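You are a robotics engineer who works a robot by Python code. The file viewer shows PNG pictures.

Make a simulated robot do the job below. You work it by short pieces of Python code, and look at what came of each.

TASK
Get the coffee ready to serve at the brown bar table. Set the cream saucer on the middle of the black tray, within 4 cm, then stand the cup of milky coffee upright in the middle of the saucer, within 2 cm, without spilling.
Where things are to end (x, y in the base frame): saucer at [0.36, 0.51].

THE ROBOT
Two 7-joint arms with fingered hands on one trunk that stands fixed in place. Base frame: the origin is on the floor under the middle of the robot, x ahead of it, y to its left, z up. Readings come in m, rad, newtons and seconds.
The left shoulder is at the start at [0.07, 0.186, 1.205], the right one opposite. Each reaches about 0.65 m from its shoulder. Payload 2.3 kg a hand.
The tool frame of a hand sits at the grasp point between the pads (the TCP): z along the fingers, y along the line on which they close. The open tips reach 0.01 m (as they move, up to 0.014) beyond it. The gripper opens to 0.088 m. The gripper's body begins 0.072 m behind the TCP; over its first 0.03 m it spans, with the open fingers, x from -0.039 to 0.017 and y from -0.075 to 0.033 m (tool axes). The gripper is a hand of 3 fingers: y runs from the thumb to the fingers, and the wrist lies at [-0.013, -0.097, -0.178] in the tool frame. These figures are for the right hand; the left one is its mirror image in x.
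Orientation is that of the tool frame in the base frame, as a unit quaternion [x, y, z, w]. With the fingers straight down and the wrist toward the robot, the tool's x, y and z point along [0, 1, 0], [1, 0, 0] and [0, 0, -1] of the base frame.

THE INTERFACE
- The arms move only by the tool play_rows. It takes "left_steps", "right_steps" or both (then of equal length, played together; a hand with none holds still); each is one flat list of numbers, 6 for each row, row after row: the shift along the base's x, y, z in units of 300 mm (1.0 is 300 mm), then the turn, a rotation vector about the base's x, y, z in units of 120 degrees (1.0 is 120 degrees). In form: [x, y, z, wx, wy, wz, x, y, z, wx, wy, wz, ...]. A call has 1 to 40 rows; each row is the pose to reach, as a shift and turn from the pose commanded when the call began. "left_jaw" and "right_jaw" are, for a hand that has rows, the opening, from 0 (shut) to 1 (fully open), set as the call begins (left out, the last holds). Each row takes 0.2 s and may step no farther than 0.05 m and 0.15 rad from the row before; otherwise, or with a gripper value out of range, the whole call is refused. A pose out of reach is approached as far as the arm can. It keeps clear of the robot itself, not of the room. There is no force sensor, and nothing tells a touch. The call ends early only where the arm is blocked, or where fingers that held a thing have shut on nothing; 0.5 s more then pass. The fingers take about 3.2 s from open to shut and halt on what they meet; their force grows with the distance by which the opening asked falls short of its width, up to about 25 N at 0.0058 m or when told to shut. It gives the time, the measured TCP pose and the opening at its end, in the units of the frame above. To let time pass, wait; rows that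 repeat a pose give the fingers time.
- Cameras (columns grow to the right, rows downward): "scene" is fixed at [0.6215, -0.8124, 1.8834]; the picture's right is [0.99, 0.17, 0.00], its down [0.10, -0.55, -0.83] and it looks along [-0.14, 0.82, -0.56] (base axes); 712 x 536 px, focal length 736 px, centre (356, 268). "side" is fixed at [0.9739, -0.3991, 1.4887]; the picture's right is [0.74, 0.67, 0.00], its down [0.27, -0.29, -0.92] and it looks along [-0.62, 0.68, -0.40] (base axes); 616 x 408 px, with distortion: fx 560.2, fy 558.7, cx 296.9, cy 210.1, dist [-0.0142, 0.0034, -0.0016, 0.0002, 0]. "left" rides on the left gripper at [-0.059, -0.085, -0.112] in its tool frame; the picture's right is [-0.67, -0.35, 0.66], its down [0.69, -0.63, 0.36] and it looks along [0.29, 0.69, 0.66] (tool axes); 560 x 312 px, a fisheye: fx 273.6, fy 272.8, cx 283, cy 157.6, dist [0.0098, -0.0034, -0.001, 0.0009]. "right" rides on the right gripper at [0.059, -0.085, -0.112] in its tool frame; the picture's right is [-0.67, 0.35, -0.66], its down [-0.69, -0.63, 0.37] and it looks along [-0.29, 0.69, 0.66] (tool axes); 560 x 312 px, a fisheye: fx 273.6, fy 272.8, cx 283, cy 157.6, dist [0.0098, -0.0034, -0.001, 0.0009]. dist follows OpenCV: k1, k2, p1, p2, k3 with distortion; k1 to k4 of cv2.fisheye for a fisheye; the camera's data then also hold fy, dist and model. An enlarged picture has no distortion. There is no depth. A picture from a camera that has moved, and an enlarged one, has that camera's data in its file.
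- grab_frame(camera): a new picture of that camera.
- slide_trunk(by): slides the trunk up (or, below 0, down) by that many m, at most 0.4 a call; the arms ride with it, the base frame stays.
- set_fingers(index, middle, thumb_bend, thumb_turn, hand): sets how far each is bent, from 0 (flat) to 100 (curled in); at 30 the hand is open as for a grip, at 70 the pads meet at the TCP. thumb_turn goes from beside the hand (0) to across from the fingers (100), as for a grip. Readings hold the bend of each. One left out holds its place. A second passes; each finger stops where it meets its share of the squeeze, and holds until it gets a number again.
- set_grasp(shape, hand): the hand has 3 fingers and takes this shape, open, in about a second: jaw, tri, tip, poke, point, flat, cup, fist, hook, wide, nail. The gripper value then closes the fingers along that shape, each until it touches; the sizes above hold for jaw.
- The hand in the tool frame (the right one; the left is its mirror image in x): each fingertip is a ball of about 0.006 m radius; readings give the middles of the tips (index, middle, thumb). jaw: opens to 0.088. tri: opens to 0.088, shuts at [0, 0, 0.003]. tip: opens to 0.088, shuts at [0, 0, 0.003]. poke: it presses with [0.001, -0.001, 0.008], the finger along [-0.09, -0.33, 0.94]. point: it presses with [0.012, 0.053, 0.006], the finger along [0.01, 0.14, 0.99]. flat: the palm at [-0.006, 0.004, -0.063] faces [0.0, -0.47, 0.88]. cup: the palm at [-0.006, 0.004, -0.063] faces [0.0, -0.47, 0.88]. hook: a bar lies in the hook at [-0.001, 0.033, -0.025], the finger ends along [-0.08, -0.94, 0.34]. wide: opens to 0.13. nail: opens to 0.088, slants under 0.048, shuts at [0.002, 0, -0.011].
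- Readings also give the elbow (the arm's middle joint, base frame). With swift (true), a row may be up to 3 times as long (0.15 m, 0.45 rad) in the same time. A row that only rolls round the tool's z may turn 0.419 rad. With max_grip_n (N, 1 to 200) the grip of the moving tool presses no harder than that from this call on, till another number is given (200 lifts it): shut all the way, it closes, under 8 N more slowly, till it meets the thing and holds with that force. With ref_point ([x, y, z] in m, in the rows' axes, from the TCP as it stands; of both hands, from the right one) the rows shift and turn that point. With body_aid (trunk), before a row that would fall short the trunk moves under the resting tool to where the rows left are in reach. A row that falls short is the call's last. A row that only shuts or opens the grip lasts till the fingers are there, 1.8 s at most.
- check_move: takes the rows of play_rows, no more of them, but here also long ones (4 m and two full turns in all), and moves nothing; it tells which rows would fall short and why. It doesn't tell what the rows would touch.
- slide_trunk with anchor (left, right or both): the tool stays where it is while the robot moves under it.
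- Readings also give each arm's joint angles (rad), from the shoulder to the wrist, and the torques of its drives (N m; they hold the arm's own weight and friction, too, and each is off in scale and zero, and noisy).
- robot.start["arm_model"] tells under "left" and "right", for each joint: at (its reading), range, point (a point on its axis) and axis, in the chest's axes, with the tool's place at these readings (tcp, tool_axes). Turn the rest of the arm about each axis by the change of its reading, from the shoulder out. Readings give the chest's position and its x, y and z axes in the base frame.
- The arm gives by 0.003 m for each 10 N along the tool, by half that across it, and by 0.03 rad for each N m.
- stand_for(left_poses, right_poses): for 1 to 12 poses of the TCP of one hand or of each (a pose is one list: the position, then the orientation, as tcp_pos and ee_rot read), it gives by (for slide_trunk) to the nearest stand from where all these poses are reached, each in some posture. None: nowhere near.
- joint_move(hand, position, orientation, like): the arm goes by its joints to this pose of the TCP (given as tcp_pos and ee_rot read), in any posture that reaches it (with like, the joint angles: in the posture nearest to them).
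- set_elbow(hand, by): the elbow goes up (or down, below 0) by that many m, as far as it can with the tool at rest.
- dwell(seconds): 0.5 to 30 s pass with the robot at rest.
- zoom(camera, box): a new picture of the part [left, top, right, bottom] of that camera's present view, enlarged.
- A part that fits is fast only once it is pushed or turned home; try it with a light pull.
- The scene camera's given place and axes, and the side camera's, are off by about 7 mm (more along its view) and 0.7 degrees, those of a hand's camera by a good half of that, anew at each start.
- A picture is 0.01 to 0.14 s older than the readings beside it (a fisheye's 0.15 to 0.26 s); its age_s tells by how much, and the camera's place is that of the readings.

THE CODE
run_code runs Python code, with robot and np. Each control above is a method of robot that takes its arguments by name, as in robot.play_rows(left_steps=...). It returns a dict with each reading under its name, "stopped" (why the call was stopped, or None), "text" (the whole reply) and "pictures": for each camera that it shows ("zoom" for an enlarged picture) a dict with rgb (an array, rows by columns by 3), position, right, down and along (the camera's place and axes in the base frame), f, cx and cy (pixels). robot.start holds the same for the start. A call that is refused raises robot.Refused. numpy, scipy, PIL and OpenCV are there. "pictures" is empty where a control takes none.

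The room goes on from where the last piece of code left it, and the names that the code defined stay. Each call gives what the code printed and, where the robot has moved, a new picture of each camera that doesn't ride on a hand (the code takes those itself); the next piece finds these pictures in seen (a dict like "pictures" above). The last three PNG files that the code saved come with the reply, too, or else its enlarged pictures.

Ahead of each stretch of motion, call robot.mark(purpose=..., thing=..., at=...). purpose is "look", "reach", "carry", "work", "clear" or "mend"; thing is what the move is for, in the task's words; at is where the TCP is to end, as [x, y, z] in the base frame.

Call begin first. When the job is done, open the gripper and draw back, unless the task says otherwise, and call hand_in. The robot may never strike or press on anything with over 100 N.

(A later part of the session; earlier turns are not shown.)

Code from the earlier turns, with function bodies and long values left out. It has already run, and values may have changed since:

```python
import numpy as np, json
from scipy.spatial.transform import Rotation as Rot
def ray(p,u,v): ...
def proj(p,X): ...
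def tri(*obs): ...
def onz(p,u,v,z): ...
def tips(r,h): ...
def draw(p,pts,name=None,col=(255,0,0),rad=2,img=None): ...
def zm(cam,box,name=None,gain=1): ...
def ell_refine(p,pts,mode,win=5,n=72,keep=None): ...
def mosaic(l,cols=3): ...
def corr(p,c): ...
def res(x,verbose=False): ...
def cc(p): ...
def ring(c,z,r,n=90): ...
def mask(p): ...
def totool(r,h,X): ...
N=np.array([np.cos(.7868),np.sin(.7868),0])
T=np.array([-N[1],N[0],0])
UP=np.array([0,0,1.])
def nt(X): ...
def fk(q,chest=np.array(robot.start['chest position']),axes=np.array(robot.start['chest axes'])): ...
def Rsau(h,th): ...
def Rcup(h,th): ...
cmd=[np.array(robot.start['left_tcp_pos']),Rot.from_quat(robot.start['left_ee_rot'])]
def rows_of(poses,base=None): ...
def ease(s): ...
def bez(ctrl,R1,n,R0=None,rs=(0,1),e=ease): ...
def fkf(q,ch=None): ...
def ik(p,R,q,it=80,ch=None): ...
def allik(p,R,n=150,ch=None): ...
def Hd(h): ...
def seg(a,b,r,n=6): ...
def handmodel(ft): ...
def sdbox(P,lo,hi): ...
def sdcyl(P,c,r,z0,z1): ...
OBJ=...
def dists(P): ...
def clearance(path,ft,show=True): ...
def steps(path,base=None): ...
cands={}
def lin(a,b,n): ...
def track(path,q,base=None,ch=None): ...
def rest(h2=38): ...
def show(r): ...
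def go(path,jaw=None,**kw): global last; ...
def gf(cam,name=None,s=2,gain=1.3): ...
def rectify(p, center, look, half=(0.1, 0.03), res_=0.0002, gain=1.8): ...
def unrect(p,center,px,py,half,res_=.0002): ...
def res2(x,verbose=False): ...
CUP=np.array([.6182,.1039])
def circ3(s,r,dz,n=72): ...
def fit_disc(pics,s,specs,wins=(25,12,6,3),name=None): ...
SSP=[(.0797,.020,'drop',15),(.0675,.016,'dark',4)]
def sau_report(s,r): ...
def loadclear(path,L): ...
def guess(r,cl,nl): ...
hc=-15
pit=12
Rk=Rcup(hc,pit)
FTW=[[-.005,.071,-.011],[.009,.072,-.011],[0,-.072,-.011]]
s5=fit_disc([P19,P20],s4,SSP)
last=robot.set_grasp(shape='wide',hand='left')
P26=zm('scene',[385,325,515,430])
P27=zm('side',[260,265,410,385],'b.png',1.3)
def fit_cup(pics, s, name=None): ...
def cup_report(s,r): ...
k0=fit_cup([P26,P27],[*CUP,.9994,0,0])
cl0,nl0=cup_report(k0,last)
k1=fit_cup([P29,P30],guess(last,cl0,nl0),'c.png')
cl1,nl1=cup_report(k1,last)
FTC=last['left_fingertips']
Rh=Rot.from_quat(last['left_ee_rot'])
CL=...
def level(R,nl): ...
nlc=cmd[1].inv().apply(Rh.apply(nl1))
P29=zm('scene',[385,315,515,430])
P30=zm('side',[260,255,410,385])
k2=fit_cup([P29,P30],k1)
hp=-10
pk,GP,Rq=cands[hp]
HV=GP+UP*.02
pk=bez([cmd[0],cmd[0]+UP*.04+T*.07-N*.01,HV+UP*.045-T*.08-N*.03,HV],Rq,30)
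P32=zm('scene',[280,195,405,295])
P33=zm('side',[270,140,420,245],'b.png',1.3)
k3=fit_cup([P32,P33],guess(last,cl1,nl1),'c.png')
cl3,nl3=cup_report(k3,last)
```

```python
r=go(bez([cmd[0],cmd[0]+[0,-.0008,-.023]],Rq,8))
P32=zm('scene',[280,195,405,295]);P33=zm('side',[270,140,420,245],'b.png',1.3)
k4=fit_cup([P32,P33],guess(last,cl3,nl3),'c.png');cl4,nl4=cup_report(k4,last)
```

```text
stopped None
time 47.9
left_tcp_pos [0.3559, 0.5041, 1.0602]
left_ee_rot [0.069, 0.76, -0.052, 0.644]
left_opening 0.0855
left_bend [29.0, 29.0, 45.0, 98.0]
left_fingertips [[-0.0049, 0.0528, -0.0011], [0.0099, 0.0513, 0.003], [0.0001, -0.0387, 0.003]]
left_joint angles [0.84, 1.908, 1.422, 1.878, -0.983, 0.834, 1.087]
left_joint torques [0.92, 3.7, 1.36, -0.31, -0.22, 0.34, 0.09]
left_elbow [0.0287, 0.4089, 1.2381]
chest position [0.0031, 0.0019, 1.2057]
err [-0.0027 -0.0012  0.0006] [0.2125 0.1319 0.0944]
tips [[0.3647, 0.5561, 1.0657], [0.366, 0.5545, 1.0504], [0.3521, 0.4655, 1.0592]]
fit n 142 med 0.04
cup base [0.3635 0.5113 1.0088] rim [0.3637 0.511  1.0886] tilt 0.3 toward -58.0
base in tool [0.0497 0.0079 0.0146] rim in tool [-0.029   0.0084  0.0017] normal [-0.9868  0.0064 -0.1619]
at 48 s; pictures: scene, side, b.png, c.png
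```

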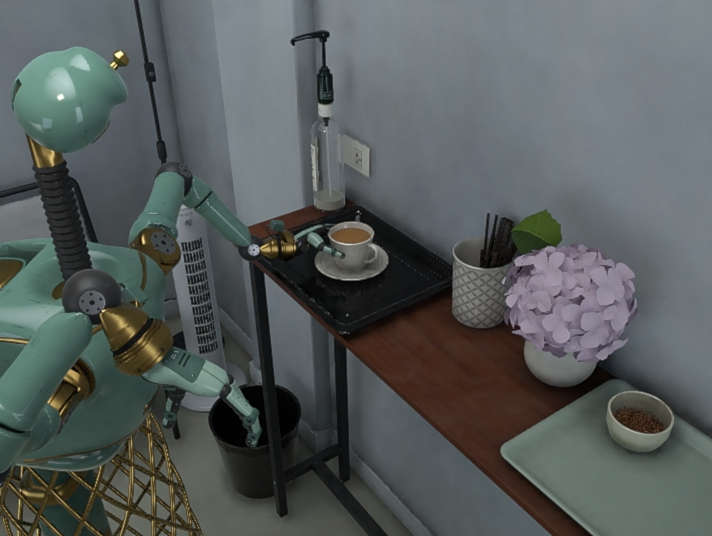

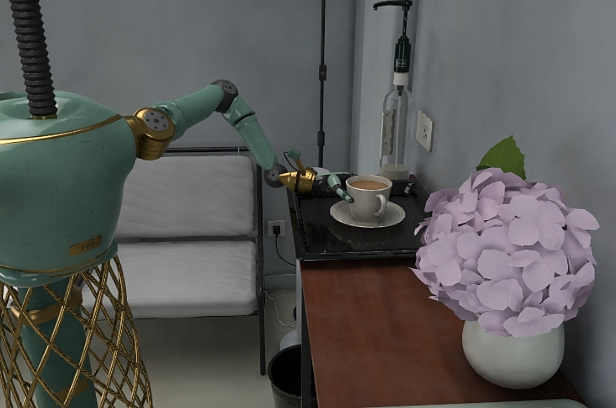

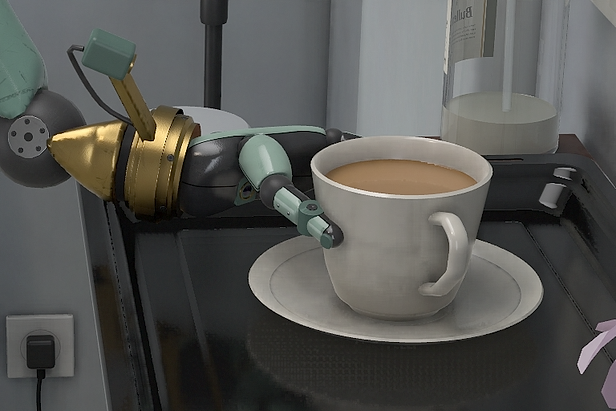

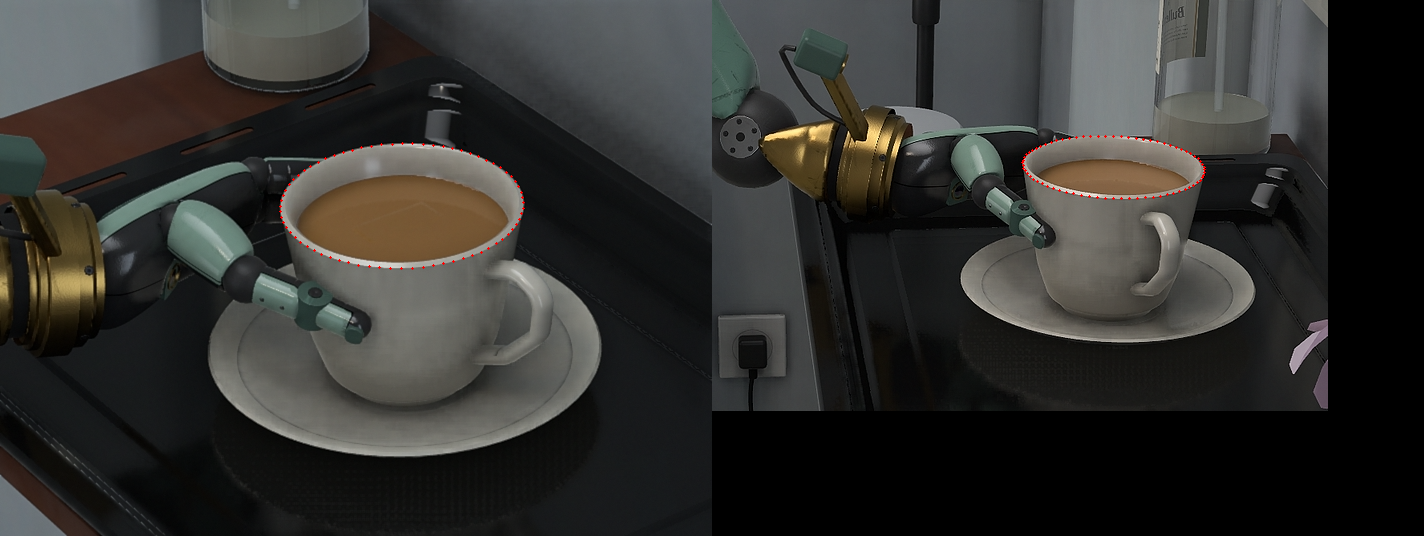

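```python
OBJ['cup']=(k4[:2],.048,1.0,1.09)
E_=cmd[0]-Hd(hp)*.115+UP*.075
pb=bez([cmd[0],cmd[0]-Hd(hp)*.06+UP*.018,E_],Rcup(hp-5,14),11)
ck=robot.check_move(left_steps=rows_of(pb))['text'].split('\n')[0];print(ck);clearance(pb,FTW)
Q,em=track(pb,np.array(last['left_joint angles']));print(Q[-1].round(2),fkf(Q[-1])[2][3:6].round(3).tolist())
assert 'every row' in ck
robot.mark(purpose='clear',thing='cup of milky coffee',at=[float(v) for v in E_])
r=go([(cmd[0],cmd[1])],jaw=1.0)
assert r['left_opening']>0.11
r=go(pb)
P32=zm('scene',[280,195,405,295]);P33=zm('side',[270,140,420,245],'b.png',1.3)
k5=fit_cup([P32,P33],k4);cup_report(k5,last)
s6=fit_disc([P32,P33],s5,SSP,wins=(6,3));print(s6,'cup-saucer',np.linalg.norm(k5[:2]-s6[:2]),'saucer-goal',np.linalg.norm(s6[:2]-[.36,.51]))
P35=zm('scene',[220,180,520,440],'c.png',1.4)
```

```text
every row is in reach
{'table': (0.0304, 0, [0.043, -0.058, -0.126]), 'tray': (0.0106, 0, [0.043, -0.073, -0.146]), 'saucer': (0.0157, 0, [0.022, 0.018, -0.08]), 'cup': (0.0043, 0, [-0.007, 0.055, -0.031])}
[ 0.71  2.41  1.39  1.89 -1.67  0.76  1.83] [[-0.033, 0.356, 1.319], [-0.012, 0.408, 1.275], [0.051, 0.477, 1.165]]
stopped None
time 49.7
left_tcp_pos [0.3558, 0.5048, 1.0576]
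left_ee_rot [0.069, 0.76, -0.053, 0.644]
left_opening 0.129
left_bend [13.0, 15.0, 0.0, 100.0]
left_fingertips [[-0.0048, 0.0703, -0.0124], [0.0094, 0.0709, -0.0114], [-0.0002, -0.0705, -0.013]]
left_joint angles [0.84, 1.902, 1.419, 1.873, -0.983, 0.836, 1.089]
left_joint torques [1.4, 4.28, 1.71, -0.41, -0.14, 0.46, -0.04]
left_elbow [0.0286, 0.4088, 1.2392]
chest position [0.0034, 0.0012, 1.2057]
err [-0.0028 -0.0005 -0.002 ] [0.1255 0.1397 0.0204]
tips [[0.3567, 0.576, 1.065], [0.3555, 0.5769, 1.0508], [0.331, 0.4376, 1.0594]]
stopped None
time 52.4
left_tcp_pos [0.2438, 0.5259, 1.1336]
left_ee_rot [0.102, 0.781, -0.08, 0.611]
left_opening 0.1293
left_bend [13.0, 15.0, 0.0, 100.0]
left_fingertips [[-0.0048, 0.0703, -0.0124], [0.0094, 0.0709, -0.0114], [-0.0006, -0.0713, -0.0125]]
left_joint angles [0.71, 2.412, 1.386, 1.902, -1.656, 0.77, 1.819]
left_joint torques [-2.16, 4.96, 1.27, -1.52, 0.06, 0.51, 0.01]
left_elbow [-0.0333, 0.3539, 1.3221]
chest position [0.0018, -0.0001, 1.2044]
err [-0.0016  0.0007 -0.001 ] [-0.0373 -0.0694  0.1042]
tips [[0.2514, 0.5966, 1.1412], [0.2491, 0.5978, 1.1272], [0.2139, 0.4601, 1.1372]]
fit n 142 med 0.03
cup base [0.3634 0.5114 1.0088] rim [0.3638 0.511  1.0886] tilt 0.4 toward -45.0
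base in tool [0.0924 0.0168 0.1458] rim in tool [0.0148 0.0165 0.1271] normal [-0.9721 -0.0039 -0.2347]
fit n 207 med 0.47
[0.3632 0.5114 1.0023 0.0024 0.0041] cup-saucer 0.00020216216262089343 saucer-goal 0.0034989382747862407
at 52 s; pictures: scene, side, b.png, c.png
```

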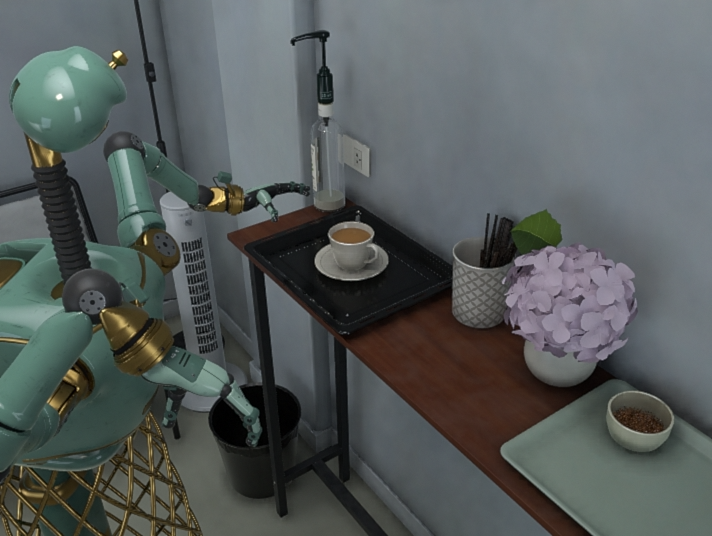

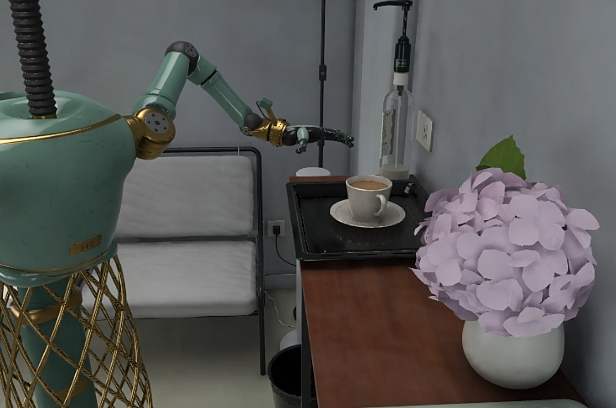

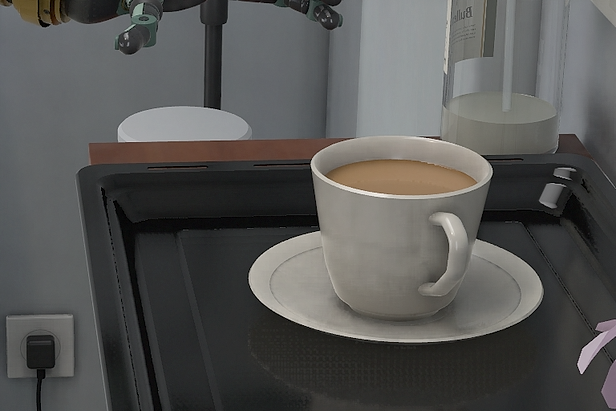

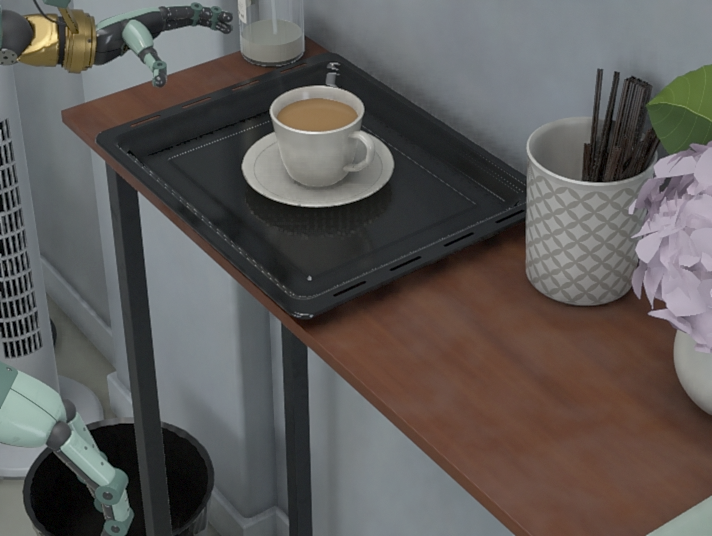

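Request:
hand_in()

```text
Handed in.
```

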